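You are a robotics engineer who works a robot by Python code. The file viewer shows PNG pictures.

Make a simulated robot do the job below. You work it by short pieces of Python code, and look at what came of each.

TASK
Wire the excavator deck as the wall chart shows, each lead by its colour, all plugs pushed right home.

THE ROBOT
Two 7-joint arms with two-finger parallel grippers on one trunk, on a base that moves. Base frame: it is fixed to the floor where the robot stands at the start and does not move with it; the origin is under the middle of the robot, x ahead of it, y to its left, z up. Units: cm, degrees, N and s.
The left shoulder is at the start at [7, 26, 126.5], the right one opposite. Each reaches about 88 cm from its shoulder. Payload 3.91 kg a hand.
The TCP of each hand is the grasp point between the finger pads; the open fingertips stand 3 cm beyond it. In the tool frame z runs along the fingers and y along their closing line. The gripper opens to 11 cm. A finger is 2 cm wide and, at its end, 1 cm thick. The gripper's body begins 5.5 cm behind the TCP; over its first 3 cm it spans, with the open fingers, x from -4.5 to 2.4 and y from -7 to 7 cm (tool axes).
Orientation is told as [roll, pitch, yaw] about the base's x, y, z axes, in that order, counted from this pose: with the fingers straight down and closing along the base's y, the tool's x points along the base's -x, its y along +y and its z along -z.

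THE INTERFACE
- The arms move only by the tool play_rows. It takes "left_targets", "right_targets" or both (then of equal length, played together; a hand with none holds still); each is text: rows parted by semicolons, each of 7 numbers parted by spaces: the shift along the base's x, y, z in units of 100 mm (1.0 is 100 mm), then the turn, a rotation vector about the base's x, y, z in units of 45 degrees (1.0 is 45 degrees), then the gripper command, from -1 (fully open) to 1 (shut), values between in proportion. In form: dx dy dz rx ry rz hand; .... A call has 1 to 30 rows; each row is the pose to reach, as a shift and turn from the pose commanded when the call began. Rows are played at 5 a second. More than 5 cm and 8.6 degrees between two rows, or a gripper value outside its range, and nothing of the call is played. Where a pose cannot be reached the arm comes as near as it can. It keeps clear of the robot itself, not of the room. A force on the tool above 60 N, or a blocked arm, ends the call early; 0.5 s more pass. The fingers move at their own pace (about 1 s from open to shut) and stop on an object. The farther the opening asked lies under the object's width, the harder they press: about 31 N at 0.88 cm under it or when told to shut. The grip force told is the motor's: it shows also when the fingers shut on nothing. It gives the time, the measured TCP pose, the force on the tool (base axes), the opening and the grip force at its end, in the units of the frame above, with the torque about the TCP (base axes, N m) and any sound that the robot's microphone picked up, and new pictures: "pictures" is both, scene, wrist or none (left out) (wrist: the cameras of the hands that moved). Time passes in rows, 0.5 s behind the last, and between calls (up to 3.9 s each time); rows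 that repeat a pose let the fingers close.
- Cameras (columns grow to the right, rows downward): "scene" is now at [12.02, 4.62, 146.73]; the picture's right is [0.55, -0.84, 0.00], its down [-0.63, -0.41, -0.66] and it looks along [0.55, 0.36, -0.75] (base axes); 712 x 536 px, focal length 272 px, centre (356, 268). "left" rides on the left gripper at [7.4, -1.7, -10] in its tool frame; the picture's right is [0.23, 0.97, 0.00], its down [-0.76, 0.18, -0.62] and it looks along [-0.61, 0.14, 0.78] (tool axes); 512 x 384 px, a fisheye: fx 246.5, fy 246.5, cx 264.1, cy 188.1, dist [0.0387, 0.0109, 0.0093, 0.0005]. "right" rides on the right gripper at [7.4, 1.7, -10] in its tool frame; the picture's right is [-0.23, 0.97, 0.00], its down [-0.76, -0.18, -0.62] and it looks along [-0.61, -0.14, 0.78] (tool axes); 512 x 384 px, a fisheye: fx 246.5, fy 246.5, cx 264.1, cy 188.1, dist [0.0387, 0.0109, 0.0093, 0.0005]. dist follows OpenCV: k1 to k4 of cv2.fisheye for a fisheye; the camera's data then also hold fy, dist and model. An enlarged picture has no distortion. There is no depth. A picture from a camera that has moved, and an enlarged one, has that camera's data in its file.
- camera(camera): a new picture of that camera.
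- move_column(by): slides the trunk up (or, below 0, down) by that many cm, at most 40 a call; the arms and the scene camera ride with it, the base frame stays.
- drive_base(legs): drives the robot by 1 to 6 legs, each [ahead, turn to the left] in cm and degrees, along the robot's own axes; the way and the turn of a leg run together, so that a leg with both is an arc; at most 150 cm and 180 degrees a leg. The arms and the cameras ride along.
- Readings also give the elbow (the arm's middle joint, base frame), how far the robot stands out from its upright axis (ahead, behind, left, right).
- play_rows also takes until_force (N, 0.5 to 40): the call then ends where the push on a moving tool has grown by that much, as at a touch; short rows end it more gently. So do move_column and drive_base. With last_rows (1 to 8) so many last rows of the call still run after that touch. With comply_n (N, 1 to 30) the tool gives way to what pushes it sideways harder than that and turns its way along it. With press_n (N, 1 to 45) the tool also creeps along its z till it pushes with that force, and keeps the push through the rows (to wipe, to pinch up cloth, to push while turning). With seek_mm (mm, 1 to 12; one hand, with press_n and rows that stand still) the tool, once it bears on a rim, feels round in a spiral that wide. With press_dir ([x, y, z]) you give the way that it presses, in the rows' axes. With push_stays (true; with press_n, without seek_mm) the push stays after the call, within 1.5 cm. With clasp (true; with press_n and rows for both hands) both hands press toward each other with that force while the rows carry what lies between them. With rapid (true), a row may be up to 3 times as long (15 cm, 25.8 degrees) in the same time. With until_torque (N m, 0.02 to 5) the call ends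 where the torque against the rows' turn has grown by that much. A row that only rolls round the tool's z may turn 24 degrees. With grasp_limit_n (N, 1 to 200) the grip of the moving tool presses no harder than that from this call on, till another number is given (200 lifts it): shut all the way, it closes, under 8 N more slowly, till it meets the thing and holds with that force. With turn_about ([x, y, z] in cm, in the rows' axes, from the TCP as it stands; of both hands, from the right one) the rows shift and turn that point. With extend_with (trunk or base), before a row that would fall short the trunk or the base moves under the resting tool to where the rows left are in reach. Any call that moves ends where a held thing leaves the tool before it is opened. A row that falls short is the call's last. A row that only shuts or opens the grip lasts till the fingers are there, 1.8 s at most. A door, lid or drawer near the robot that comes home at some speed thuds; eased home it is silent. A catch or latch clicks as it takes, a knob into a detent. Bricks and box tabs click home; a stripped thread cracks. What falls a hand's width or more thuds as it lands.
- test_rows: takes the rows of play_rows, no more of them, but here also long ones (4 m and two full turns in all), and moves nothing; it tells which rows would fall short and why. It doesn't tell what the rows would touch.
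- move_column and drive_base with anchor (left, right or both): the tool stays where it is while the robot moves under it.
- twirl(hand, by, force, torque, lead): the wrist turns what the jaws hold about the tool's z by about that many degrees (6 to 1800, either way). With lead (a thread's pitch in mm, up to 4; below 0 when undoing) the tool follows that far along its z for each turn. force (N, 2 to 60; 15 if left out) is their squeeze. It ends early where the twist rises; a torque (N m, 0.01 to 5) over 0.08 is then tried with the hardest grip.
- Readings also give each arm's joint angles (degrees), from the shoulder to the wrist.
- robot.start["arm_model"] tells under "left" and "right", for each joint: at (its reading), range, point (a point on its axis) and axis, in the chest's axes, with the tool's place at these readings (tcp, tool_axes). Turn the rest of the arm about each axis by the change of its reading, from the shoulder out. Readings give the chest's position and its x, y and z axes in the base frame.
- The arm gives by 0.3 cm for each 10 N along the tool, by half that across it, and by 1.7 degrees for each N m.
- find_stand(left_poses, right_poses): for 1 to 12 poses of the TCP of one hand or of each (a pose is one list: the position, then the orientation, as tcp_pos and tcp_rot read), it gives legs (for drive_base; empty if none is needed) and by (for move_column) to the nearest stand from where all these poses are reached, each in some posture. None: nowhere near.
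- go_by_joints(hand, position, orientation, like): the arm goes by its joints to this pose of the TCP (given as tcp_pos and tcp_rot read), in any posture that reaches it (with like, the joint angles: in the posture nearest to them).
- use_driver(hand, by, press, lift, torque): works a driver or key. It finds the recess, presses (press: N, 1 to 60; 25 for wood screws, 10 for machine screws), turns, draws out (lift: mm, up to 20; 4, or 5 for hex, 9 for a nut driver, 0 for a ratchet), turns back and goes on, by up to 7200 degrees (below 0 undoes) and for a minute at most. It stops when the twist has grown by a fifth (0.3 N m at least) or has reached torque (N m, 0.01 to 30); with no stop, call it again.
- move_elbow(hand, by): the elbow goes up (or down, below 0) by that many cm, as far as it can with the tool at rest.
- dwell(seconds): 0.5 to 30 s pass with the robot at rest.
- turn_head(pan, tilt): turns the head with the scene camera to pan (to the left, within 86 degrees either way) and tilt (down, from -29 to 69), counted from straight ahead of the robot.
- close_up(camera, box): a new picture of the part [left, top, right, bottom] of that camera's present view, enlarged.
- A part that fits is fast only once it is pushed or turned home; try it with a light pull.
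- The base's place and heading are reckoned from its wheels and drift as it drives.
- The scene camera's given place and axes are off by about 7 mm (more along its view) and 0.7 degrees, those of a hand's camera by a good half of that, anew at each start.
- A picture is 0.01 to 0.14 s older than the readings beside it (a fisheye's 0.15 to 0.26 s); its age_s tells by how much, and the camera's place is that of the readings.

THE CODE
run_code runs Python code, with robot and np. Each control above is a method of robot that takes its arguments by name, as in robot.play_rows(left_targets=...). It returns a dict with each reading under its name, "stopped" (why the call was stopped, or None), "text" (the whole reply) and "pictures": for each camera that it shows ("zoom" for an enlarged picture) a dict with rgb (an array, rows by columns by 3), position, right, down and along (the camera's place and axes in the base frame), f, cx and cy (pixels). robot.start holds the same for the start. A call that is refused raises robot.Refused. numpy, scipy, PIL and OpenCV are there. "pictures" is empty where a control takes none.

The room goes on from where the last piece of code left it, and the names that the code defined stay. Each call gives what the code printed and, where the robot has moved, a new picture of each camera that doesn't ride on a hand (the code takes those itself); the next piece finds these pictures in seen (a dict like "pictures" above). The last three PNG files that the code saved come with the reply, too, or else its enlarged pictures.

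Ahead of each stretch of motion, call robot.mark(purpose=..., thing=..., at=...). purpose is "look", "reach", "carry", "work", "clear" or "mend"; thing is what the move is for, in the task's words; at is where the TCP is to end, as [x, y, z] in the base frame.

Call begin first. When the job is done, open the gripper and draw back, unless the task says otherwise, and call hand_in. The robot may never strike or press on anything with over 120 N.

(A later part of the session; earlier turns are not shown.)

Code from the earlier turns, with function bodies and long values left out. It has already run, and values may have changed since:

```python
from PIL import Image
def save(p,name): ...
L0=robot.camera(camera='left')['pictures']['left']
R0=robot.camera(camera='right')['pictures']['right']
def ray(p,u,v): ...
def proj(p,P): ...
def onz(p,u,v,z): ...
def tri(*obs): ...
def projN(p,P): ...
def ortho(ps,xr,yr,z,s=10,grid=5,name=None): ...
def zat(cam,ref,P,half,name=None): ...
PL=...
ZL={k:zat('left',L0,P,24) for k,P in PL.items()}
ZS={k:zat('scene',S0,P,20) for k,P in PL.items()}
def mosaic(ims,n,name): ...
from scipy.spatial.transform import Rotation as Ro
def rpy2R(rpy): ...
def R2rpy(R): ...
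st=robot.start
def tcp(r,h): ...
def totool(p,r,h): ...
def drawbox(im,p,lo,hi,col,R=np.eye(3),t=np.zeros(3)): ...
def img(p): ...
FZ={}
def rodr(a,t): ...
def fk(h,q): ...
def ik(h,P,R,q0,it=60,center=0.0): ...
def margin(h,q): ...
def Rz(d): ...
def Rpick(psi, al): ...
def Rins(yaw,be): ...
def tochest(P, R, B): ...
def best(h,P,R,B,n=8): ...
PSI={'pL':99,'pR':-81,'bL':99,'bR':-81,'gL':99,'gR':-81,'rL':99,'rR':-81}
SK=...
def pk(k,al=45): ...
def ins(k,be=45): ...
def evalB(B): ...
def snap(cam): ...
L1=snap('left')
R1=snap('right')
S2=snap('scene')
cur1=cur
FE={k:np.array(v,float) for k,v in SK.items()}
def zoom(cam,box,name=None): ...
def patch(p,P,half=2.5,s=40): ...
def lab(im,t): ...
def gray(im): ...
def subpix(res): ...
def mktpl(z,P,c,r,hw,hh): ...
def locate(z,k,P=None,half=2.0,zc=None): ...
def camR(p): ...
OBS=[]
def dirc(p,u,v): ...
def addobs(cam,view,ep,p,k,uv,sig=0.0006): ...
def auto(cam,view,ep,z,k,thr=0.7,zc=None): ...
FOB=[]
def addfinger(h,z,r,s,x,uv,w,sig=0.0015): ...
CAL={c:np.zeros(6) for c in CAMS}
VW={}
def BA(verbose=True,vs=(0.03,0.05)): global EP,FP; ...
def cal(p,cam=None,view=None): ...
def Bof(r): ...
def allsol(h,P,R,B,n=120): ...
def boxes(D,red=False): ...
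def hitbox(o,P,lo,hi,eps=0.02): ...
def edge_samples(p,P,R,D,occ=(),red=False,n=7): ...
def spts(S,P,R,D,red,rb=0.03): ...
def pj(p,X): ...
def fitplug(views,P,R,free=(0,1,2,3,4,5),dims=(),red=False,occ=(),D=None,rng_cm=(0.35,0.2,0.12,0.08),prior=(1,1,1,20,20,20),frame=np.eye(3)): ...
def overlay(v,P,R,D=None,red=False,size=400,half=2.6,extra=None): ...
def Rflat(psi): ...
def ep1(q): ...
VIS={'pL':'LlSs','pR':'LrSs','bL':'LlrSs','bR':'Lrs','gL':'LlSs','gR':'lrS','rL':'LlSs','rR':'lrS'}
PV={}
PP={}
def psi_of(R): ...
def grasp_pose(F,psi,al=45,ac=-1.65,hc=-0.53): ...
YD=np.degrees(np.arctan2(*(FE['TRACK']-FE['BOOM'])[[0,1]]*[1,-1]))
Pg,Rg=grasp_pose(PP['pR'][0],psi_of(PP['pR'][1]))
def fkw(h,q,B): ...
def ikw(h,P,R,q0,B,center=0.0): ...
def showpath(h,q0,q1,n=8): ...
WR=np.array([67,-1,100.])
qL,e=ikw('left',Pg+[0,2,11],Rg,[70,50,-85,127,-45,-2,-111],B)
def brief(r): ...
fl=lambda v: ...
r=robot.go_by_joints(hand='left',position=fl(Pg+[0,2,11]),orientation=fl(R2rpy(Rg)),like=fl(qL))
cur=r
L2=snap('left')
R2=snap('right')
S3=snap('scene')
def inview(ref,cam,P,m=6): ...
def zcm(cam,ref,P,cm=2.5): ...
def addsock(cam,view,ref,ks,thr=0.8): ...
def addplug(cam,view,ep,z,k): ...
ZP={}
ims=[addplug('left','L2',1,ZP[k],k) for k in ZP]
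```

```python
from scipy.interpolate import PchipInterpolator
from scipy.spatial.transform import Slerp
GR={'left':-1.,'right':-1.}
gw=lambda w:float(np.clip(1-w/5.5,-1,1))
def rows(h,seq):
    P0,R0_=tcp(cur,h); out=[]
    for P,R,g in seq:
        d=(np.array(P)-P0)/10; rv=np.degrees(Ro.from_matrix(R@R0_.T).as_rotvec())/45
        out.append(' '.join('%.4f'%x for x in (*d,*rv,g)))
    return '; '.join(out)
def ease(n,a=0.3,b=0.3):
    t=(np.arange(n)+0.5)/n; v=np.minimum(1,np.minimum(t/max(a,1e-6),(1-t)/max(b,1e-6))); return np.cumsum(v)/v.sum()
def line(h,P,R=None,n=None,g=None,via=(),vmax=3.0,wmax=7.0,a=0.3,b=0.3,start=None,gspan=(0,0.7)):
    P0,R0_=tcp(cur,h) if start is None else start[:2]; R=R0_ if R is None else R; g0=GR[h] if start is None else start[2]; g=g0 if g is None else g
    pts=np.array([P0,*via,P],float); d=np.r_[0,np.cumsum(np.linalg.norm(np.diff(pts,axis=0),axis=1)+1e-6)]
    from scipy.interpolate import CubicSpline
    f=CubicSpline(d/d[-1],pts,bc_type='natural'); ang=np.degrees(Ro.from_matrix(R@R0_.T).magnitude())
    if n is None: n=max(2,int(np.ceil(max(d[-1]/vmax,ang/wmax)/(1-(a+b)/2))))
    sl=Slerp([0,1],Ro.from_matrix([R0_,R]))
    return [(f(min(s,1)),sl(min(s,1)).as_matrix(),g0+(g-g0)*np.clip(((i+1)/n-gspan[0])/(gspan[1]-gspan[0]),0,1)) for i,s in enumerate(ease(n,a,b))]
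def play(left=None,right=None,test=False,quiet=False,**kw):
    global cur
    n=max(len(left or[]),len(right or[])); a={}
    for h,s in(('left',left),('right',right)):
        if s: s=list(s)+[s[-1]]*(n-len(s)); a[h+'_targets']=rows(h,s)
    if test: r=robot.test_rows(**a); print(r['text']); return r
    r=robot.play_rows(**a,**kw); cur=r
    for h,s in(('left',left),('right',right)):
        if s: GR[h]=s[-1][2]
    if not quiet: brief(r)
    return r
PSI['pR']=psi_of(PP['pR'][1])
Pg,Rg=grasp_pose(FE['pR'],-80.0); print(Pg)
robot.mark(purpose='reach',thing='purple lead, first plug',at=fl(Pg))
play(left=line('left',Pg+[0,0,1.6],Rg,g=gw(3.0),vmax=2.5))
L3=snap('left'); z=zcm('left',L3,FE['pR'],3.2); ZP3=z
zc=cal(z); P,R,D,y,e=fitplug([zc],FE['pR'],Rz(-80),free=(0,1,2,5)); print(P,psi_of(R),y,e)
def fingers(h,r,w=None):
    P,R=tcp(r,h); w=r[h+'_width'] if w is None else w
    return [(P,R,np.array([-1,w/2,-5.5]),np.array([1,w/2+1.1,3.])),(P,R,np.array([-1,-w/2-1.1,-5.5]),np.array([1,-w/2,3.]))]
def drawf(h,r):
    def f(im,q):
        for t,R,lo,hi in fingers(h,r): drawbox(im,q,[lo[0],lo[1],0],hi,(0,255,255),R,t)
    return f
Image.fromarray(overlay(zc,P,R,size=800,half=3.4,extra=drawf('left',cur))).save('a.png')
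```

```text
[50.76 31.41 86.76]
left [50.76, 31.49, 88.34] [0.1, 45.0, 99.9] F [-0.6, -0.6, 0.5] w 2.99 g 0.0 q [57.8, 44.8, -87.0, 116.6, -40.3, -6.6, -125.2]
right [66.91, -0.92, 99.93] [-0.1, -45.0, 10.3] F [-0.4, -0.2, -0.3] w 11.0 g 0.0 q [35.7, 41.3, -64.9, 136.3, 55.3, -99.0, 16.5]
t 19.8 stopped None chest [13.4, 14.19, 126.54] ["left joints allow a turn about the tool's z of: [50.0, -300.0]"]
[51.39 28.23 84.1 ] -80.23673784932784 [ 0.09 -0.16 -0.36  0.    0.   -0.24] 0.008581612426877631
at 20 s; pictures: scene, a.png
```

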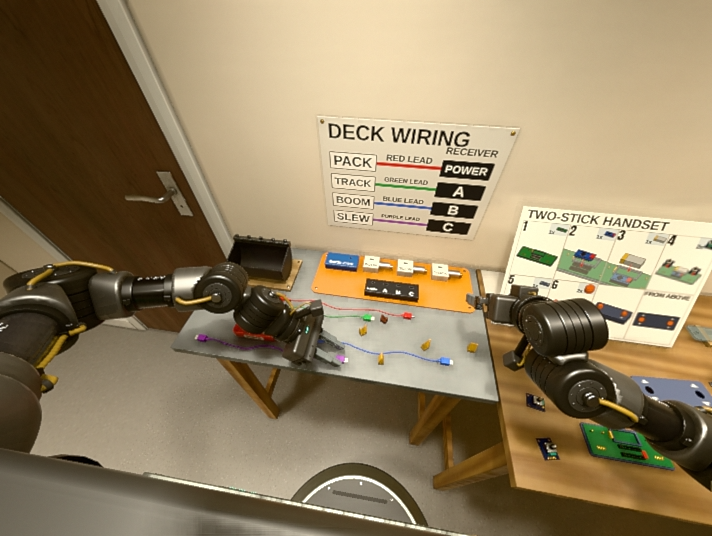

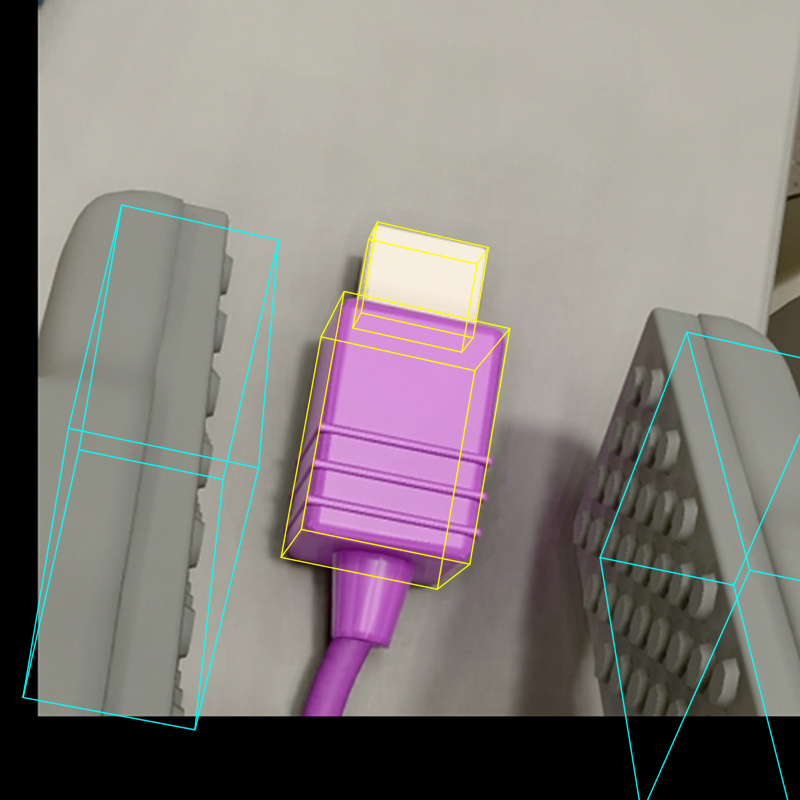

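```python
q=totool(L3,cur,'left'); print(q['position'],q['right'],q['down'],q['along'])
q=totool(z,cur,'left'); print(q['position'],q['right'],q['down'],q['along'],z['f'],z['cx'],z['cy'])
ims=[]
for h,ref in(('left',L3),('right',snap('right'))):
    P,R=tcp(cur,h); w=cur[h+'_width']
    for s in(-1,1):
        zz=zcm(h,ref,P+R@[0,s*w/2,2.2],2.0); im=img(zz); im=(255*(im/255.)**0.7).astype(np.uint8); drawf(h,cur)(im,cal(zz)); ims.append(im); FZ[h,s,2]=zz
for s in(-1,1):
    zz=FZ['left',s]; im=img(zz); im=(255*(im/255.)**0.7).astype(np.uint8); drawf('left',st)(im,cal(zz,'left')); ims.append(im)
mosaic(ims,2,'a.png'); r3=cur
```

```text
[  7.29  -1.88 -10.02] [0.23 0.97 0.  ] [-0.76  0.18 -0.62] [-0.61  0.14  0.78]
[  7.29  -1.88 -10.02] [0.23 0.97 0.  ] [-0.76  0.18 -0.62] [-0.61  0.14  0.78] 1280.5 206.1 512.5
at 20 s; pictures: a.png
```

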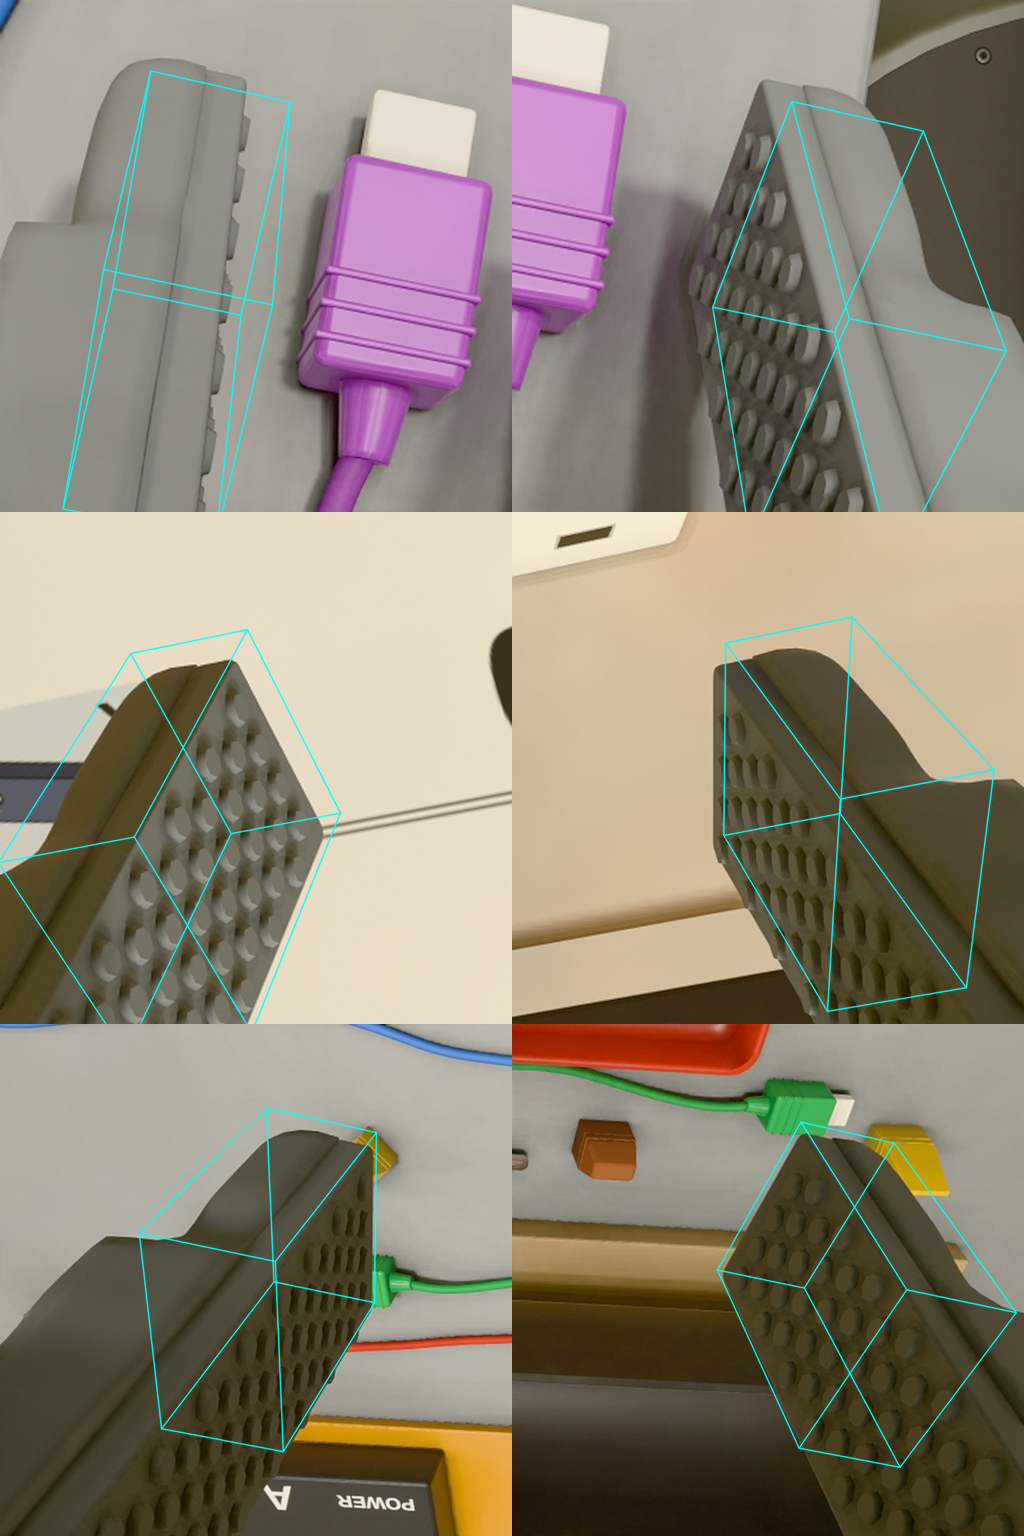

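```python
r2={'left_tcp_pos':[50.44,33.42,97.63],'left_tcp_rot':[-0.1,44.9,100.3],'right_tcp_pos':[66.91,-0.93,99.95],'right_tcp_rot':[-0.2,-45.2,10.3]}
R3=snap('right')
np.set_printoptions(precision=3)
for h,lst in(('left',[(L0,st),(L1,cur1),(L2,r2),(L3,r3)]),('right',[(R0,st),(R1,cur1),(R2,r2),(R3,r3)])):
    nom=np.array([7.4,-1.7 if h=='left' else 1.7,-10]); Rr=None
    for p,r in lst:
        q=totool(p,r,h); P,R=tcp(r,h); Rr=camR(q) if Rr is None else Rr
        print(h,'tool',q['position']-nom,'world',R@(q['position']-nom),'rot',np.degrees(Ro.from_matrix(camR(q)@Rr.T).as_rotvec()),q['along'])
rr=robot.camera(camera='left'); print(rr.keys()); print(rr['text'])
np.set_printoptions(precision=2)
```

```text
left tool [-0.283  0.118 -0.25 ] world [0.283 0.117 0.25 ] rot [0. 0. 0.] [-0.607  0.141  0.782]
left tool [-0.082  0.001 -0.08 ] world [0.08  0.017 0.08 ] rot [-0.049  0.064 -0.047] [-0.606  0.142  0.783]
left tool [-0.119 -0.183 -0.12 ] world [0.15  0.199 0.001] rot [ 0.144 -0.138 -0.013] [-0.609  0.139  0.781]
left tool [-0.111 -0.183 -0.024] world [ 0.164  0.126 -0.062] rot [ 0.149 -0.054 -0.059] [-0.608  0.14   0.782]
right tool [0.04  0.083 0.037] world [-0.04   0.083 -0.037] rot [0. 0. 0.] [-0.605 -0.141  0.783]
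right tool [-0.028  0.059  0.08 ] world [ 0.017  0.063 -0.08 ] rot [ 0.145  0.065 -0.15 ] [-0.605 -0.142  0.784]
right tool [-0.05  -0.036 -0.062] world [-0.002 -0.037  0.079] rot [ 0.026  0.089 -0.085] [-0.604 -0.141  0.784]
right tool [-0.013 -0.028 -0.034] world [-0.01  -0.03   0.034] rot [ 0.115 -0.086 -0.089] [-0.607 -0.142  0.782]
dict_keys(['stopped', 'text', 'taken', 'pictures'])
taken
at 20 s; pictures: none, as the robot has not moved
```

```python
import copy
NOM={}
for h,lst in(('left',[(L0,st),(L1,cur1),(L2,r2),(L3,r3)]),('right',[(R0,st),(R1,cur1),(R2,r2),(R3,r3)])):
    s=1 if h=='left' else -1; al=-np.array([7.4,-1.7*s,-10])+[0,0,-0.45]; al/=np.linalg.norm(al)
    Rm=Ro.from_matrix([camR(totool(p,r,h)) for p,r in lst]).mean().as_matrix()
    NOM[h]=(np.array([7.4,-1.7*s,-10]),Rm); print(h,Rm.round(4).T,al)
for o in FOB:
    if o['cam']!='scene': o['pos'],o['R']=NOM[o['cam']]
FOB[:]=[o for o in FOB if o['cam']!='scene']
def addfinger(h,z,s,x,uv,w,sig=0.0015): FOB.append(dict(cam=h,pos=NOM[h][0],R=NOM[h][1],d=dirc(z,*uv),s=s,x=x,w=w,sig=sig))
addfinger('left',FZ['left',-1,2],-1,1,(247,76),2.99); addfinger('left',FZ['left',1,2],1,1,(762-512,78),2.99)
PP['pR']=(np.array([51.39,28.23,84.1]),Rz(-80)); addplug('left','L3',1,ZP3,'pR')
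keep=copy.deepcopy((OBS,CAL,FE,VW))
print('H_cam'); BA(vs=(0.01,0.02))
resC=copy.deepcopy((CAL,FE,VW))
rd={'L0':st,'L1':cur1,'L2':r2,'L3':r3,'R1':cur1,'R2':r2}
for o in OBS:
    if o['view'] in rd:
        P,R=tcp(rd[o['view']],o['cam']); o['pos']=P+R@NOM[o['cam']][0]; o['R']=R@NOM[o['cam']][1]
print('H_tcp'); BA(vs=(0.01,0.02))
OBS[:]=keep[0]; CAL.update(resC[0]); FE.update(resC[1]); VW.update(resC[2])
```

```text
left [[ 0.23  0.97  0.  ]
 [-0.76  0.18 -0.62]
 [-0.61  0.14  0.78]] [-0.61  0.14  0.78]
right [[-0.23  0.97 -0.  ]
 [-0.76 -0.18 -0.62]
 [-0.61 -0.14  0.78]] [-0.61 -0.14  0.78]
H_cam

cost 31.77022924379021
left [-0.39  0.27  0.53 -0.12 -0.16 -0.2 ] [0.02 0.04 0.04 0.06 0.05 0.05]
right [-0.02  0.04 -0.56 -0.42  0.09 -0.29] [0.02 0.04 0.03 0.06 0.05 0.06]
scene [ 0.38  0.39  0.39  0.49 -0.   -0.25] [0.13 0.15 0.06 0.11 0.09 0.06]
FP [-0.02  0.04  0.04] EP [ 0.5  -0.51 -0.36]
A [74.72 24.89 87.  ] [0.03 0.03 0.04]
B [75.33 21.35 87.  ] [0.03 0.03 0.04]
BOOM [82.75 31.35 87.06] [0.04 0.03 0.04]
C [75.94 17.81 87.  ] [0.03 0.03 0.04]
PACK [81.17 37.68 87.01] [0.05 0.03 0.06]
POWER [74.11 28.44 87.  ] [0.03 0.03 0.04]
SLEW [84.47 21.3  87.06] [0.04 0.03 0.04]
TRACK [86.19 11.25 87.06] [0.06 0.03 0.04]
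bL [53.04 41.74 84.46] [0.03 0.03 0.08]
bR [58.66  5.22 84.73] [0.06 0.06 0.11]
gL [57.91 62.37 84.47] [0.05 0.04 0.11]
gR [64.17 25.88 84.55] [0.04 0.03 0.06]
pL [44.93 65.05 84.42] [0.04 0.04 0.11]
pR [51.26 28.56 84.45] [0.02 0.03 0.06]
rL [62.33 52.58 84.5 ] [0.05 0.03 0.09]
rR [68.19 16.01 84.56] [0.04 0.04 0.06]
mrad rms 0.33338117426201747 []
finger [1.91 1.83 1.78 1.16 1.21 1.8  1.01 4.6  0.72 1.63]
views {'L0': (np.float64(0.01), np.float64(0.02)), 'L1': (np.float64(0.01), np.float64(0.03)), 'L2': (np.float64(0.0), np.float64(0.01)), 'L3': (np.float64(0.0), np.float64(0.0)), 'R1': (np.float64(0.0), np.float64(0.01)), 'R2': (np.float64(0.0), np.float64(0.01)), 'S0': (np.float64(0.0), np.float64(0.04)), 'S2': (np.float64(0.0), np.float64(0.01)), 'S3': (np.float64(0.0), np.float64(0.02))}
H_tcp

cost 59.80214522784938
left [-0.4   0.37  0.35 -0.24 -0.23 -0.  ] [0.02 0.04 0.04 0.07 0.06 0.06]
right [ 0.01  0.24 -0.69 -0.12 -0.03 -0.2 ] [0.02 0.04 0.04 0.06 0.05 0.06]
scene [ 0.23  0.37  0.26  0.41  0.15 -0.13] [0.13 0.15 0.06 0.11 0.09 0.06]
FP [-0.02  0.05 -0.14] EP [ 0.38 -0.59 -0.32]
A [74.51 24.76 87.17] [0.03 0.03 0.04]
B [75.1  21.22 87.17] [0.03 0.03 0.04]
BOOM [82.55 31.18 87.22] [0.04 0.03 0.05]
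C [75.69 17.69 87.17] [0.04 0.03 0.04]
PACK [81.   37.51 87.17] [0.05 0.04 0.06]
POWER [73.92 28.31 87.17] [0.03 0.03 0.05]
SLEW [84.21 21.14 87.22] [0.05 0.03 0.05]
TRACK [85.86 11.12 87.22] [0.06 0.03 0.05]
bL [52.94 41.69 84.62] [0.03 0.03 0.08]
bR [58.49  5.14 84.75] [0.06 0.06 0.11]
gL [57.93 62.3  84.49] [0.05 0.04 0.11]
gR [63.98 25.79 84.71] [0.04 0.03 0.07]
pL [44.94 65.04 84.45] [0.04 0.05 0.11]
pR [51.09 28.53 84.64] [0.02 0.03 0.06]
rL [62.29 52.48 84.58] [0.05 0.03 0.1 ]
rR [67.95 15.92 84.74] [0.04 0.04 0.06]
mrad rms 0.45695742589708815 [('L3', 'pR', np.float64(2.4))]
finger [3.64 0.75 3.44 1.24 1.48 2.38 0.85 5.78 1.31 1.34]
views {'L0': (np.float64(0.01), np.float64(0.02)), 'L1': (np.float64(0.02), np.float64(0.09)), 'L2': (np.float64(0.02), np.float64(0.05)), 'L3': (np.float64(0.01), np.float64(0.01)), 'R1': (np.float64(0.01), np.float64(0.03)), 'R2': (np.float64(0.01), np.float64(0.04)), 'S0': (np.float64(0.0), np.float64(0.03)), 'S2': (np.float64(0.0), np.float64(0.0)), 'S3': (np.float64(0.0), np.float64(0.02))}
at 20 s; pictures: none, as the robot has not moved
```

```python
def ctcp(p,h):
    R=camR(p)@NOM[h][1].T; return np.array(p['position'])-R@NOM[h][0],R
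PIC={}
def sync():
    global cur
    cur=dict(cur)
    for h in('left','right'):
        PIC[h]=snap(h); P,R=ctcp(PIC[h],h); cur[h+'_raw']=(cur[h+'_tcp_pos'],cur[h+'_tcp_rot']); cur[h+'_tcp_pos']=fl(P); cur[h+'_tcp_rot']=fl(R2rpy(R))
    PIC['scene']=snap('scene')
def brief(r):
    for h in('left','right'): print(h,np.round(r[h+'_tcp_pos'],2),np.round(r[h+'_tcp_rot'],1),'F',r[h+'_ft_force'],'w',r[h+'_width'],'g',r[h+'_grip_force'],'q',np.round(r[h+'_joint angles']))
    print('t',r['t'],'stopped',r['stopped'],'chest',r['chest position'],[l for l in r['text'].split('\n') if not l.startswith(('left_','right_','t:','trunk tr','robot x','stands','chest','head','left joints allow','right joints allow'))])
def play(left=None,right=None,test=False,quiet=False,**kw):
    global cur
    n=max(len(left or[]),len(right or[])); a={}
    for h,s in(('left',left),('right',right)):
        if s: s=list(s)+[s[-1]]*(n-len(s)); a[h+'_targets']=rows(h,s)
    if test: r=robot.test_rows(**a); print(r['text']); return r
    cur=robot.play_rows(**a,**kw); sync()
    for h,s in(('left',left),('right',right)):
        if s: GR[h]=s[-1][2]
    if not quiet: brief(cur)
    return cur
sync(); brief(cur)
zc=cal(ZP3); P,R,D,y,e=fitplug([zc],FE['pR'],Rz(-80),free=(0,1,5)); print(P,psi_of(R),e)
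P2,R2_,D,y,e=fitplug([zc],FE['pR'],Rz(-80),free=(0,1,2,5)); print(P2,psi_of(R2_),e)
Image.fromarray(overlay(zc,P,R,size=600,half=3.4,extra=drawf('left',cur))).save('a.png')
Pg,Rg=grasp_pose(P,-80.1); print(Pg)
robot.mark(purpose='reach',thing='purple lead, first plug',at=fl(Pg))
play(left=line('left',Pg,Rg,n=5),until_force=4)
```

```text
left [50.94 31.62 88.28] [ 0.  45.  99.9] F [-0.6, -0.6, 0.5] w 2.99 g 0.0 q [  58.   45.  -87.  117.  -40.   -7. -125.]
right [66.9  -0.96 99.99] [ -0.2 -45.1  10.3] F [-0.4, -0.2, -0.3] w 11.0 g 0.0 q [ 36.  41. -65. 136.  55. -99.  16.]
t 19.8 stopped None chest [13.4, 14.19, 126.54] []
[51.28 28.58 84.45] -81.39434401997451 0.010422377483465584
[51.23 28.41 83.98] -80.03480409477379 0.007980370766443711
[50.75 31.6  86.75]
left [50.58 31.55 86.95] [  0.  45. 100.] F [-0.9, -0.6, 0.6] w 2.99 g 0.1 q [  56.   44.  -88.  115.  -39.   -7. -127.]
right [ 66.9   -0.96 100.  ] [ -0.2 -45.1  10.3] F [0.6, -0.7, 0.2] w 11.0 g 0.0 q [ 36.  41. -65. 136.  55. -99.  16.]
t 21.2 stopped None chest [13.4, 14.19, 126.54] []
at 21 s; pictures: scene, a.png
```

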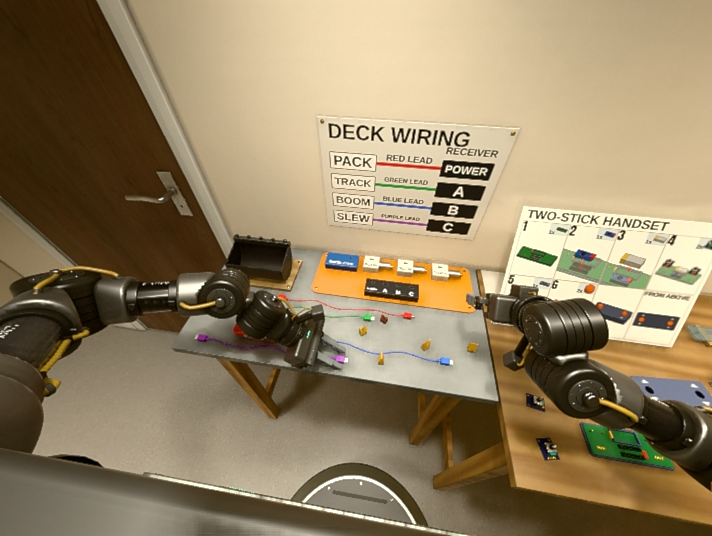

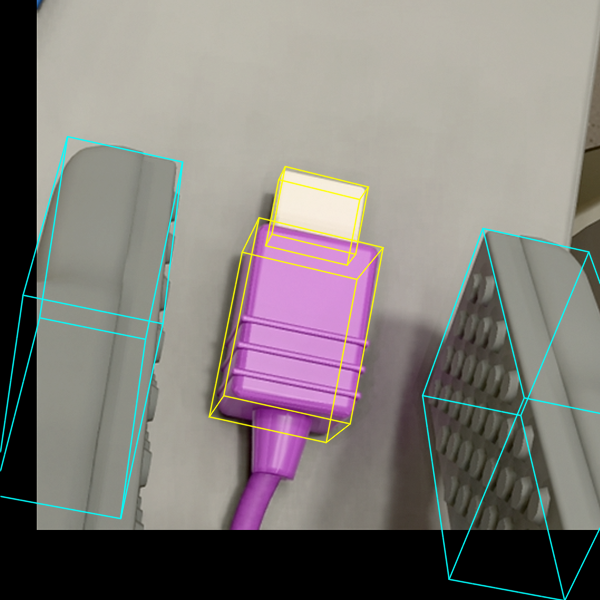

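```python
print(cur['left_raw'])
z=zcm('left',PIC['left'],FE['pR'],3.2); zc=cal(z); ZP4=z; r4=cur
P,R,D,y,e=fitplug([zc],FE['pR'],Rz(-80),free=(0,1,5)); print(P,psi_of(R),e)
P2,R2_,D,y,e=fitplug([zc],FE['pR'],Rz(-80),free=(0,1,2,5)); print(P2,psi_of(R2_),e)
for zz in (ZP3,ZP4):
    P3,R3_,D,y,e=fitplug([cal(zz)],FE['pR'],Rz(-80),free=(0,1,5),dims=('L','W','l','w')); print(P3,psi_of(R3_),{a:round(float(b),2) for a,b in D.items()},e)
Image.fromarray(overlay(zc,P2,R2_,size=700,half=3.4,extra=drawf('left',cur))).save('a.png')
zs=zcm('scene',PIC['scene'],FE['pR'],4); Image.fromarray(overlay(cal(zs),P,R,size=700,half=3.4,extra=drawf('left',cur))).save('b.png')
```

```text
([50.64, 31.38, 86.98], [0.1, 45.0, 99.9])
[51.01 28.43 84.45] -80.5343957171852 0.009392214275220162
[51.01 28.42 84.44] -80.42520743702022 0.009086981776418066
[51.27 28.57 84.45] -79.30796044340084 {'L': 1.92, 'W': 1.34, 'T': 1.3, 'l': 0.77, 'w': 0.96, 't': 0.44} 0.004190750298053582
[51.   28.42 84.45] -79.79844131315764 {'L': 1.97, 'W': 1.4, 'T': 1.3, 'l': 0.79, 'w': 0.98, 't': 0.44} 0.0033090308236098254
at 21 s; pictures: a.png, b.png
```

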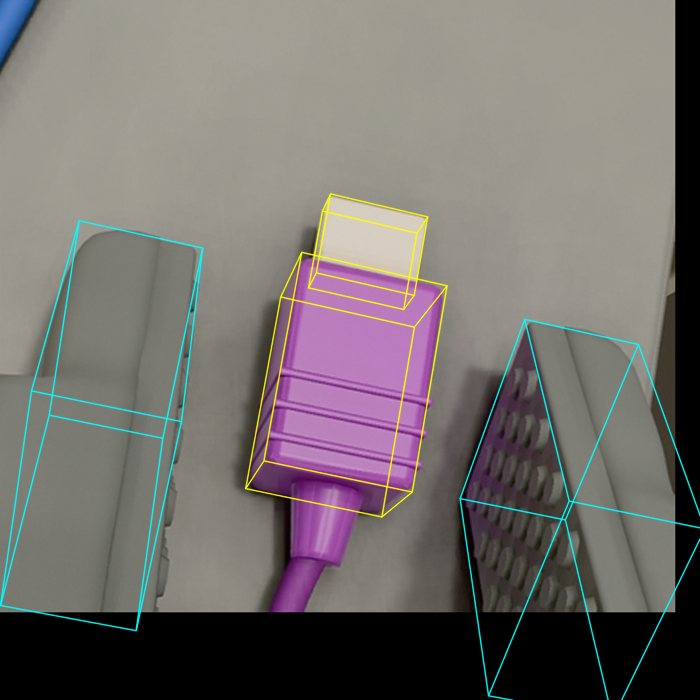

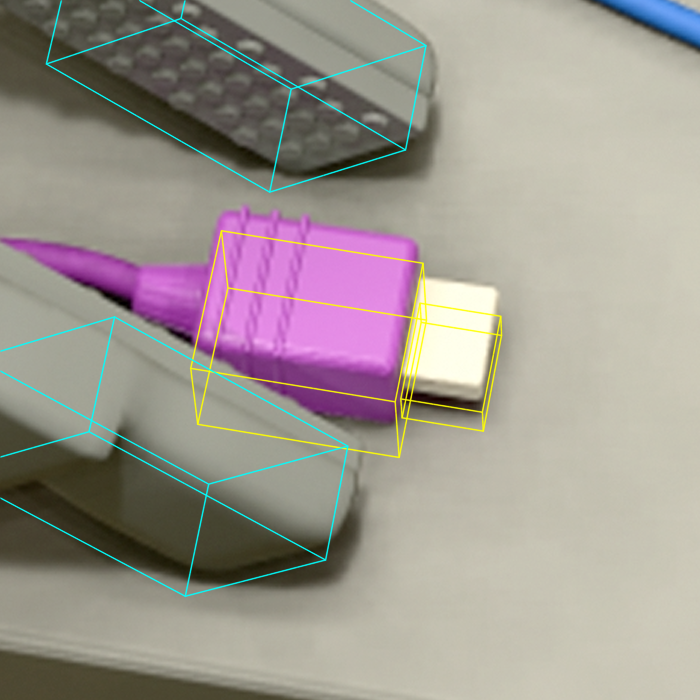

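```python
def sync():
    global cur
    cur=dict(cur)
    for h in('left','right'):
        p=snap(h); Pc,Rc=ctcp(p,h); Pt,Rt=tcp(cur,h); cur[h+'_raw']=(cur[h+'_tcp_pos'],cur[h+'_tcp_rot'],fl(Pc))
        P=0.65*Pt+0.35*Pc; R=Ro.from_matrix([Rt,Rc]).mean().as_matrix()
        cur[h+'_tcp_pos']=fl(P); cur[h+'_tcp_rot']=fl(R2rpy(R)); PIC[h]=refix(p,h)
    PIC['scene']=snap('scene')
def refix(p,h,r=None):
    if h=='scene': return p
    P,R=tcp(r or cur,h); p=dict(p); p['position']=P+R@NOM[h][0]; p['right'],p['down'],p['along']=(R@NOM[h][1]).T; return p
_zoom=zoom
def zoom(cam,box,name=None): return refix(_zoom(cam,box,name),cam)
P,R=tcp(cur,'left')
play(left=line('left',P+[0,0,-0.6],n=6,a=0,b=0),until_force=3)
print(cur['left_raw'])
```

```text
left [50.63 31.49 86.94] [  0.1  45.  100. ] F [0.4, -0.3, 1.4] w 2.97 g 0.1 q [  56.   44.  -87.  115.  -39.   -7. -127.]
right [66.9  -0.95 99.95] [ -0.1 -45.1  10.3] F [0.2, -0.2, -0.2] w 11.0 g 0.1 q [ 36.  41. -65. 136.  55. -99.  16.]
t 22.5 stopped stopped in row 4 (left hand): the force on the tool changed by as much as was asked; the commanded pose now lies on the row's line, as far along as the tool got chest [13.39, 14.17, 126.54] ["stopped in row 4 (left hand): the force on the tool changed by as much as was asked; the commanded pose now lies on the row's line, as far along as the tool got"]
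([50.65, 31.43, 86.95], [0.1, 45.0, 100.0], [50.592, 31.595, 86.907])
at 22 s; pictures: scene
```

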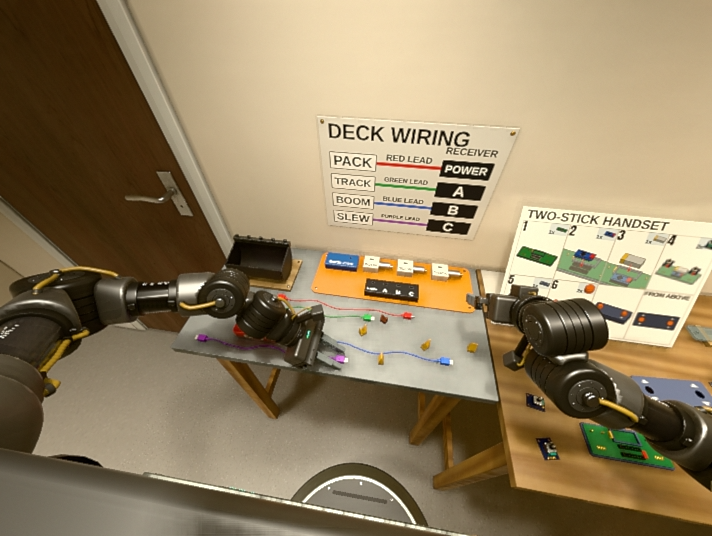

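```python
P,R=tcp(cur,'left')
play(left=[(P+[0,0,0.05],R,1.0)]*3)
def inhand(h,Pt=None,Rt=None,red=False,name='a.png',free=(0,1,2,3,4,5),others=(),prior=(1,1,1,20,20,20),rng_cm=(0.35,0.2,0.12,0.08)):
    P,R=tcp(cur,h); Pt,Rt=(Pt,Rt) if Pt is not None else HOLD[h]
    Pw,Rw=P+R@Pt,R@Rt; z=cal(zcm(h,PIC[h],Pw,2.6)); occ=fingers(h,cur,1.38)
    Pw,Rw,D,y,e=fitplug([z],Pw,Rw,free=free,red=red,occ=occ,frame=Rw,prior=prior,rng_cm=rng_cm)
    Pt,Rt=R.T@(Pw-P),R.T@Rw
    print(h,'plug in tool',Pt,'axis',Rt[:,0],'alpha %.1f'%np.degrees(np.arctan2(Rt[2,0],Rt[0,0])),'wide',Rt[:,1],'d',y,'e %.3f'%e)
    ims=[overlay(z,Pw,Rw,red=red,size=500,extra=drawf(h,cur))]
    for c in others: ims.append(overlay(cal(zcm(c,PIC[c],Pw,3)),Pw,Rw,red=red,size=500,extra=drawf(h,cur)))
    mosaic(ims,len(ims),name); return Pt,Rt
HOLD={}
Rt0=Rpick(0,45).T@np.eye(3); Pt0=np.array([-1,0,3])+Rt0@[1.65,0,0.6]; print(Pt0,Rt0)
HOLD['left']=inhand('left',Pt0,Rt0,others=('scene',),free=(0,1,2))
inhand('left',name='b.png');
```

```text
left [50.6  31.5  86.95] [  0.1  45.  100. ] F [0.6, -0.1, -0.1] w 1.28 g 31.0 q [  56.   44.  -87.  115.  -39.   -7. -127.]
right [66.92 -0.95 99.96] [ -0.1 -45.1  10.3] F [-0.2, -1.0, 1.1] w 11.0 g 0.1 q [ 36.  41. -65. 136.  55. -99.  16.]
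t 23.6 stopped None chest [13.4, 14.18, 126.54] []
[0.59 0.   3.74] [[ 0.71  0.    0.71]
 [ 0.   -1.    0.  ]
 [ 0.71  0.   -0.71]]
left plug in tool [0.48 0.01 3.82] axis [0.71 0.   0.71] alpha 45.0 wide [-0. -1. -0.] d [-0.02 -0.01 -0.14  0.    0.    0.  ] e 0.006
left plug in tool [0.47 0.01 3.83] axis [ 0.7  -0.01  0.72] alpha 45.9 wide [ 0.03 -1.   -0.04] d [ 0.   -0.   -0.01  2.46  0.89  0.43] e 0.004
at 24 s; pictures: scene, a.png, b.png
```

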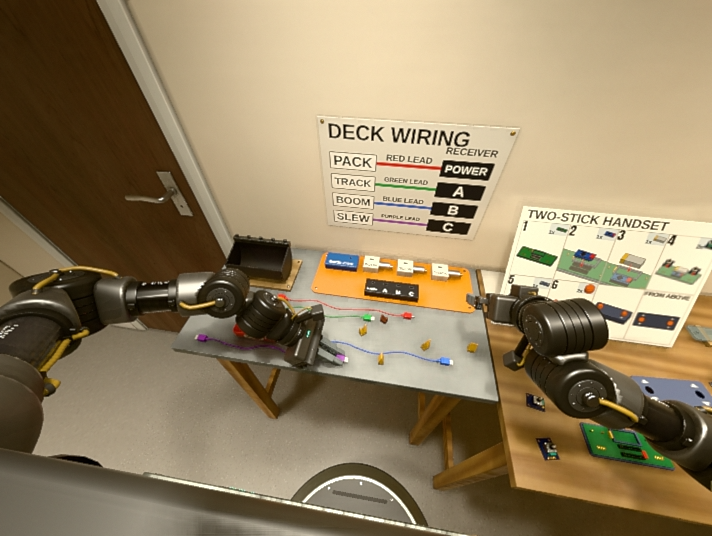

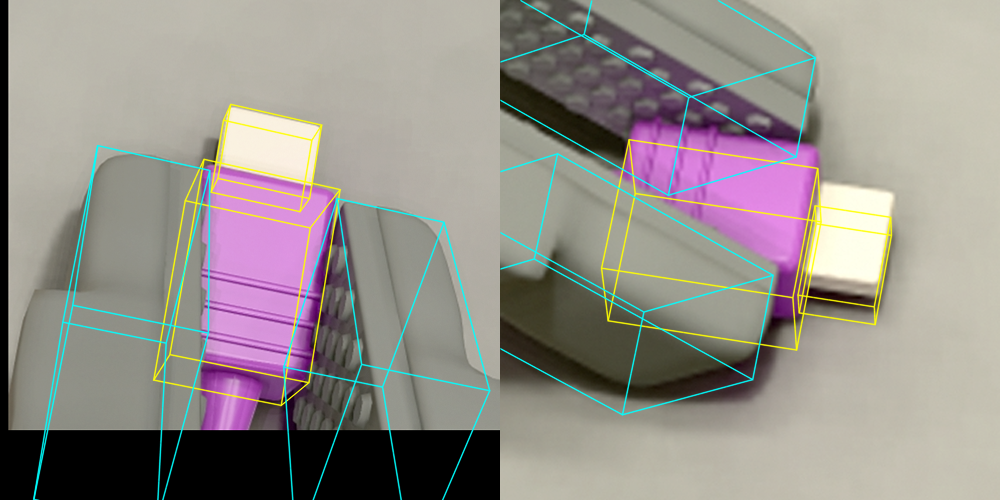

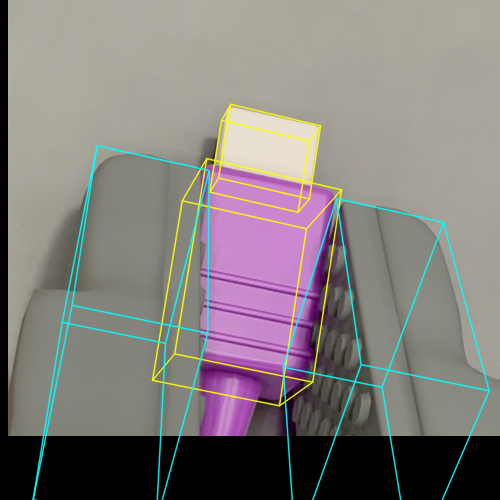

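```python
HOLD['left']=(np.array([0.53,0,3.78]),Rt0)
P,R=tcp(cur,'left')
seq=line('left',[48,47,112],via=[P+[-0.3,2.5,7],[49.2,40,103]],vmax=3.2)
robot.mark(purpose='carry',thing='purple lead',at=[48,47,112])
play(left=seq,test=True)
play(left=seq)
zoom('scene',[170,200,400,380],'a.png'); save(PIC['left'],'b.png')
```

```text
every row is in reach
left [ 47.97  47.21 111.96] [  0.1  45.  100. ] F [-0.3, 0.3, 0.0] w 1.28 g 30.8 q [  86.   71.  -73.  128.  -59.   29. -111.]
right [66.9  -0.94 99.95] [ -0.2 -45.1  10.3] F [0.1, -0.7, -0.7] w 11.0 g 0.0 q [ 36.  41. -65. 136.  55. -99.  17.]
t 26.9 stopped None chest [13.43, 14.23, 126.39] []
at 27 s; pictures: scene, a.png, b.png
```

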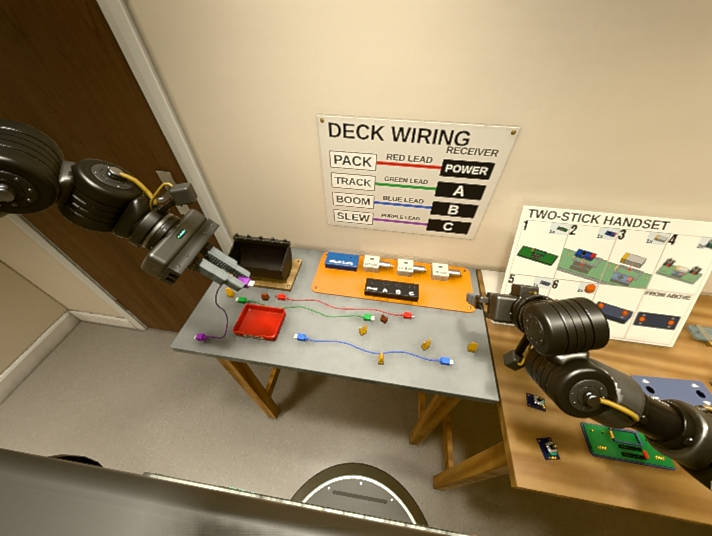

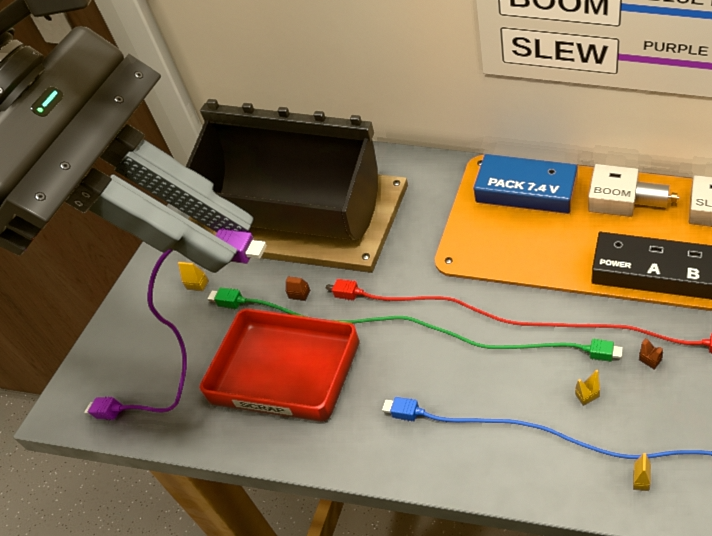

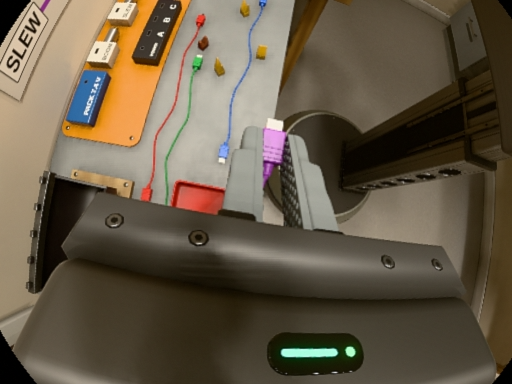

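```python
B=Bof(cur)
P,R=tcp(cur,'left'); q0=np.array(cur['left_joint angles'])
Ptop=np.array([47.5,52,124.]); qt,e=ikw('left',Ptop,R,q0,B); print(qt,e)
Ph=np.array([64,29,126.])
for q in allsol('left',Ph,Rins(YD,45),B,80): print(q.round(0),fkw('left',q,B)[2][3].round(0))
```

```text
[ 102.71   71.08  -67.36  118.29  -75.78   46.92 -112.37] 0.0005710510369980102
[ 162.  -11. -142.  119.  -28.    1. -153.] [ 30.  35. 161.]
[ 147.    2. -120.  118.  -58.   -3. -158.] [ 37.  44. 157.]
[ 134.    7. -102.  117.  -79.   -6. -161.] [ 42.  48. 152.]
at 27 s; pictures: none, as the robot has not moved
```

```python
def scan(h,P,R,seeds):
    o=[]
    for s in seeds:
        q,e=ikw(h,P,R,s,B,center=0.3)
        if e<0.1: o.append((round(margin(h,q).min()),q.round(0)))
    o.sort(key=lambda t:-t[0]); return o[0] if o else None
seeds=[[80,10,-60,100,-40,-80,80],[100,20,-90,100,-60,-60,140],[60,10,-40,100,0,-90,40]]
for P in[(64,29,125),(70,29,125),(76,29,125),(70,38,125),(72,20,125)]:
    for yaw in(10,-20,-45):
        print(P,yaw,[scan('left',P,Rins(yaw,be),seeds) for be in(45,60,75)])
```

```text
(64, 29, 125) 10 [None, None, None]
(64, 29, 125) -20 [(10, array([125.,  23., -95., 122., -65., -11., 162.])), (6, array([122.,  25., -97., 131., -62., -32., 166.])), (7, array([  48.,    2.,  -42.,  137.,   48., -102.,  -17.]))]
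(64, 29, 125) -45 [(26, array([114.,  32., -85., 117., -58.,   0., 128.])), (20, array([ 98.,  37., -71., 124., -56., -14., 122.])), (15, array([ 77.,  38., -53., 129., -50., -25., 108.]))]
(70, 29, 125) 10 [None, None, (8, array([  69.,   12.,  -62.,  121.,    2., -107.,   60.]))]
(70, 29, 125) -20 [(19, array([118.,  21., -93., 108., -65., -11., 150.])), (22, array([111.,  26., -88., 118., -62., -31., 149.])), (20, array([ 93.,  29., -74., 124., -59., -52., 135.]))]
(70, 29, 125) -45 [(26, array([111.,  28., -86., 103., -58.,   3., 117.])), (33, array([ 99.,  34., -76., 111., -49., -10., 112.])), (28, array([ 74.,  33., -50., 116., -50., -21.,  96.]))]
(76, 29, 125) 10 [None, (8, array([  61.,   -4.,  -36.,  104.,   -8., -107.,   43.])), (18, array([ 65.,   6., -48., 109., -24., -97.,  71.]))]
(76, 29, 125) -20 [(19, array([113.,  18., -90.,  93., -65., -10., 137.])), (23, array([103.,  23., -80., 104., -61., -30., 133.])), (33, array([ 87.,  27., -70., 111., -47., -48., 114.]))]
(76, 29, 125) -45 [(27, array([109.,  23., -86.,  87., -57.,   7., 107.])), (36, array([ 98.,  29., -77.,  97., -48.,  -5., 103.])), (41, array([ 89.,  34., -75., 103., -29., -12.,  95.]))]
(70, 38, 125) 10 [None, None, (14, array([  51.,    9.,  -28.,  126.,  -20., -101.,   49.]))]
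(70, 38, 125) -20 [(20, array([117.,  34., -92., 110., -64.,  -8., 139.])), (25, array([106.,  40., -83., 119., -59., -26., 135.])), (19, array([ 81.,  41., -57., 125., -56., -43., 117.]))]
(70, 38, 125) -45 [(27, array([111.,  39., -87., 102., -57.,   9., 108.])), (35, array([ 98.,  46., -77., 109., -47.,   0., 104.])), (31, array([ 70.,  43., -43., 113., -51.,  -9.,  91.]))]
(72, 20, 125) 10 [None, None, (8, array([  76.,    1.,  -71.,  108.,    5., -107.,   66.]))]
(72, 20, 125) -20 [(17, array([117.,   7., -91.,  97., -67., -13., 152.])), (18, array([110.,  11., -86., 107., -66., -34., 153.])), (20, array([ 93.,  13., -74., 114., -64., -58., 138.]))]
(72, 20, 125) -45 [(26, array([110.,  15., -85.,  94., -58.,  -1., 120.])), (33, array([ 99.,  21., -76., 104., -51., -16., 115.])), (34, array([ 75.,  19., -53., 109., -50., -30.,  95.]))]
at 27 s; pictures: none, as the robot has not moved
```

```python
def rows(h,seq):
    P0,R0_=tcp(cur,h); out=[]; prev=np.zeros(3)
    for P,R,g in seq:
        d=(np.array(P)-P0)/10; rv=np.degrees(Ro.from_matrix(R@R0_.T).as_rotvec()); n=np.linalg.norm(rv)
        if n>90:
            alt=rv*(1-360/n)
            if np.linalg.norm(alt-prev)<np.linalg.norm(rv-prev): rv=alt
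        prev=rv
        out.append(' '.join('%.4f'%x for x in (*d,*(rv/45),g)))
    return '; '.join(out)
def steps(seq,h):
    P0,R0_=tcp(cur,h); s=[(P0,R0_,0)]+list(seq)
    return len(seq),max(np.linalg.norm(b[0]-a[0]) for a,b in zip(s,s[1:])),max(np.degrees(Ro.from_matrix(b[1]@a[1].T).magnitude()) for a,b in zip(s,s[1:]))
def follow(h,seq,q=None,show=4):
    q=np.array(cur[h+'_joint angles'] if q is None else q,float); B=Bof(cur); w=99
    for i,(P,R,g) in enumerate(seq):
        q,e=ikw(h,P,R,q,B); w=min(w,margin(h,q).min())
        if show and(i%show==show-1 or e>0.1): print(i,P.round(0),q.round(0),round(e,2))
    return q,w
P,R=tcp(cur,'left')
s1=line('left',[48.5,50,126],via=[[47.7,49.5,118]],n=9,a=0.3,b=0.3)
s1=[(p,R@Rz(-30*max(0,(i-2)/6)**1.3),g) for i,(p,_,g) in enumerate(s1)]
print(steps(s1,'left'))
robot.mark(purpose='carry',thing='purple lead',at=[68,30,126])
play(left=s1)
zoom('scene',[130,130,400,380],'a.png');
```

```text
(9, np.float64(2.2866131083522725), np.float64(6.330687975023153))
left [ 48.56  50.   126.09] [ 26.4  38.  138.9] F [0.2, 0.7, 0.6] w 1.27 g 30.9 q [106.  68. -68. 118. -74.  47. -78.]
right [66.9  -0.93 99.95] [ -0.2 -45.1  10.3] F [0.6, 0.2, 0.2] w 11.0 g 0.0 q [ 36.  41. -65. 136.  55. -99.  16.]
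t 29.1 stopped None chest [13.36, 14.18, 126.66] []
at 31 s; pictures: scene, a.png
```

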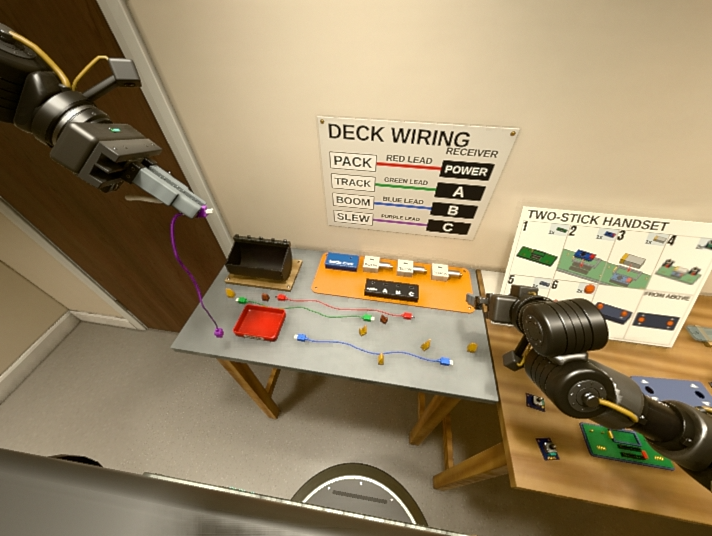

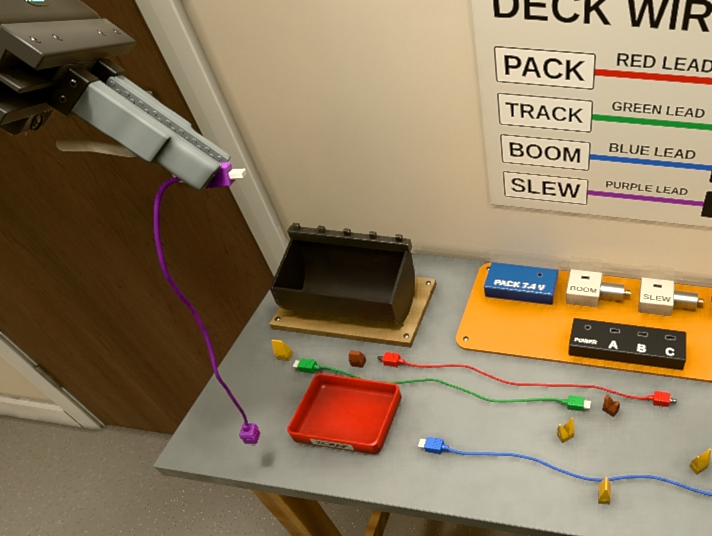

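```python
def turnseq(h,P1,yaw1,roll,n=30,a=0.12,b=0.25,via=(),be=45):
    P0,R0_=tcp(cur,h); R1=Rins(yaw1,be); Rm=R0_@Rz(roll); rv=Ro.from_matrix(R1@Rm.T).as_rotvec()
    ps=line(h,P1,n=n,a=a,b=b,via=via)
    return [(p[0],Ro.from_rotvec(rv*s).as_matrix()@R0_@Rz(roll*s),GR[h]) for p,s in zip(ps,ease(n,a,b))]
s2=turnseq('left',[69,30,125],-35,-150); print(steps(s2,'left')); follow('left',s2)
t=play(left=s2,test=True)
if 'every row is in reach' in t['text']:
    play(left=s2)
    zoom('scene',[230,60,530,380],'a.png'); mosaic([PIC['left']['rgb'],PIC['right']['rgb']],2,'b.png')
```

```text
(30, np.float64(1.1687565536927031), np.float64(7.549975717378813))
3 [ 50.  48. 126.] [104.  65. -67. 119. -71.  42. -57.] 0.0
7 [ 54.  45. 126.] [102.  60. -66. 120. -68.  32. -22.] 0.0
11 [ 57.  42. 126.] [102.  54. -66. 120. -68.  22.  12.] 0.0
15 [ 60.  38. 125.] [102.  47. -66. 119. -69.  12.  46.] 0.0
19 [ 64.  35. 125.] [102.  39. -68. 116. -71.   3.  78.] 0.0
23 [ 67.  32. 125.] [102.  31. -69. 111. -73.  -4. 108.] 0.0
27 [ 69.  30. 125.] [102.  27. -70. 107. -75.  -8. 125.] 0.01
every row is in reach
left [ 69.08  29.77 124.88] [  0.2 -45.1 -35. ] F [-0.2, -0.3, 0.8] w 1.28 g 31.3 q [105.  27. -74. 108. -72.  -8. 128.]
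right [66.92 -0.97 99.95] [ -0.1 -45.1  10.3] F [0.4, 0.0, -0.1] w 11.0 g 0.1 q [ 36.  41. -65. 136.  55. -99.  16.]
t 39.5 stopped None chest [13.35, 14.04, 126.47] []
at 41 s; pictures: scene, a.png, b.png
```

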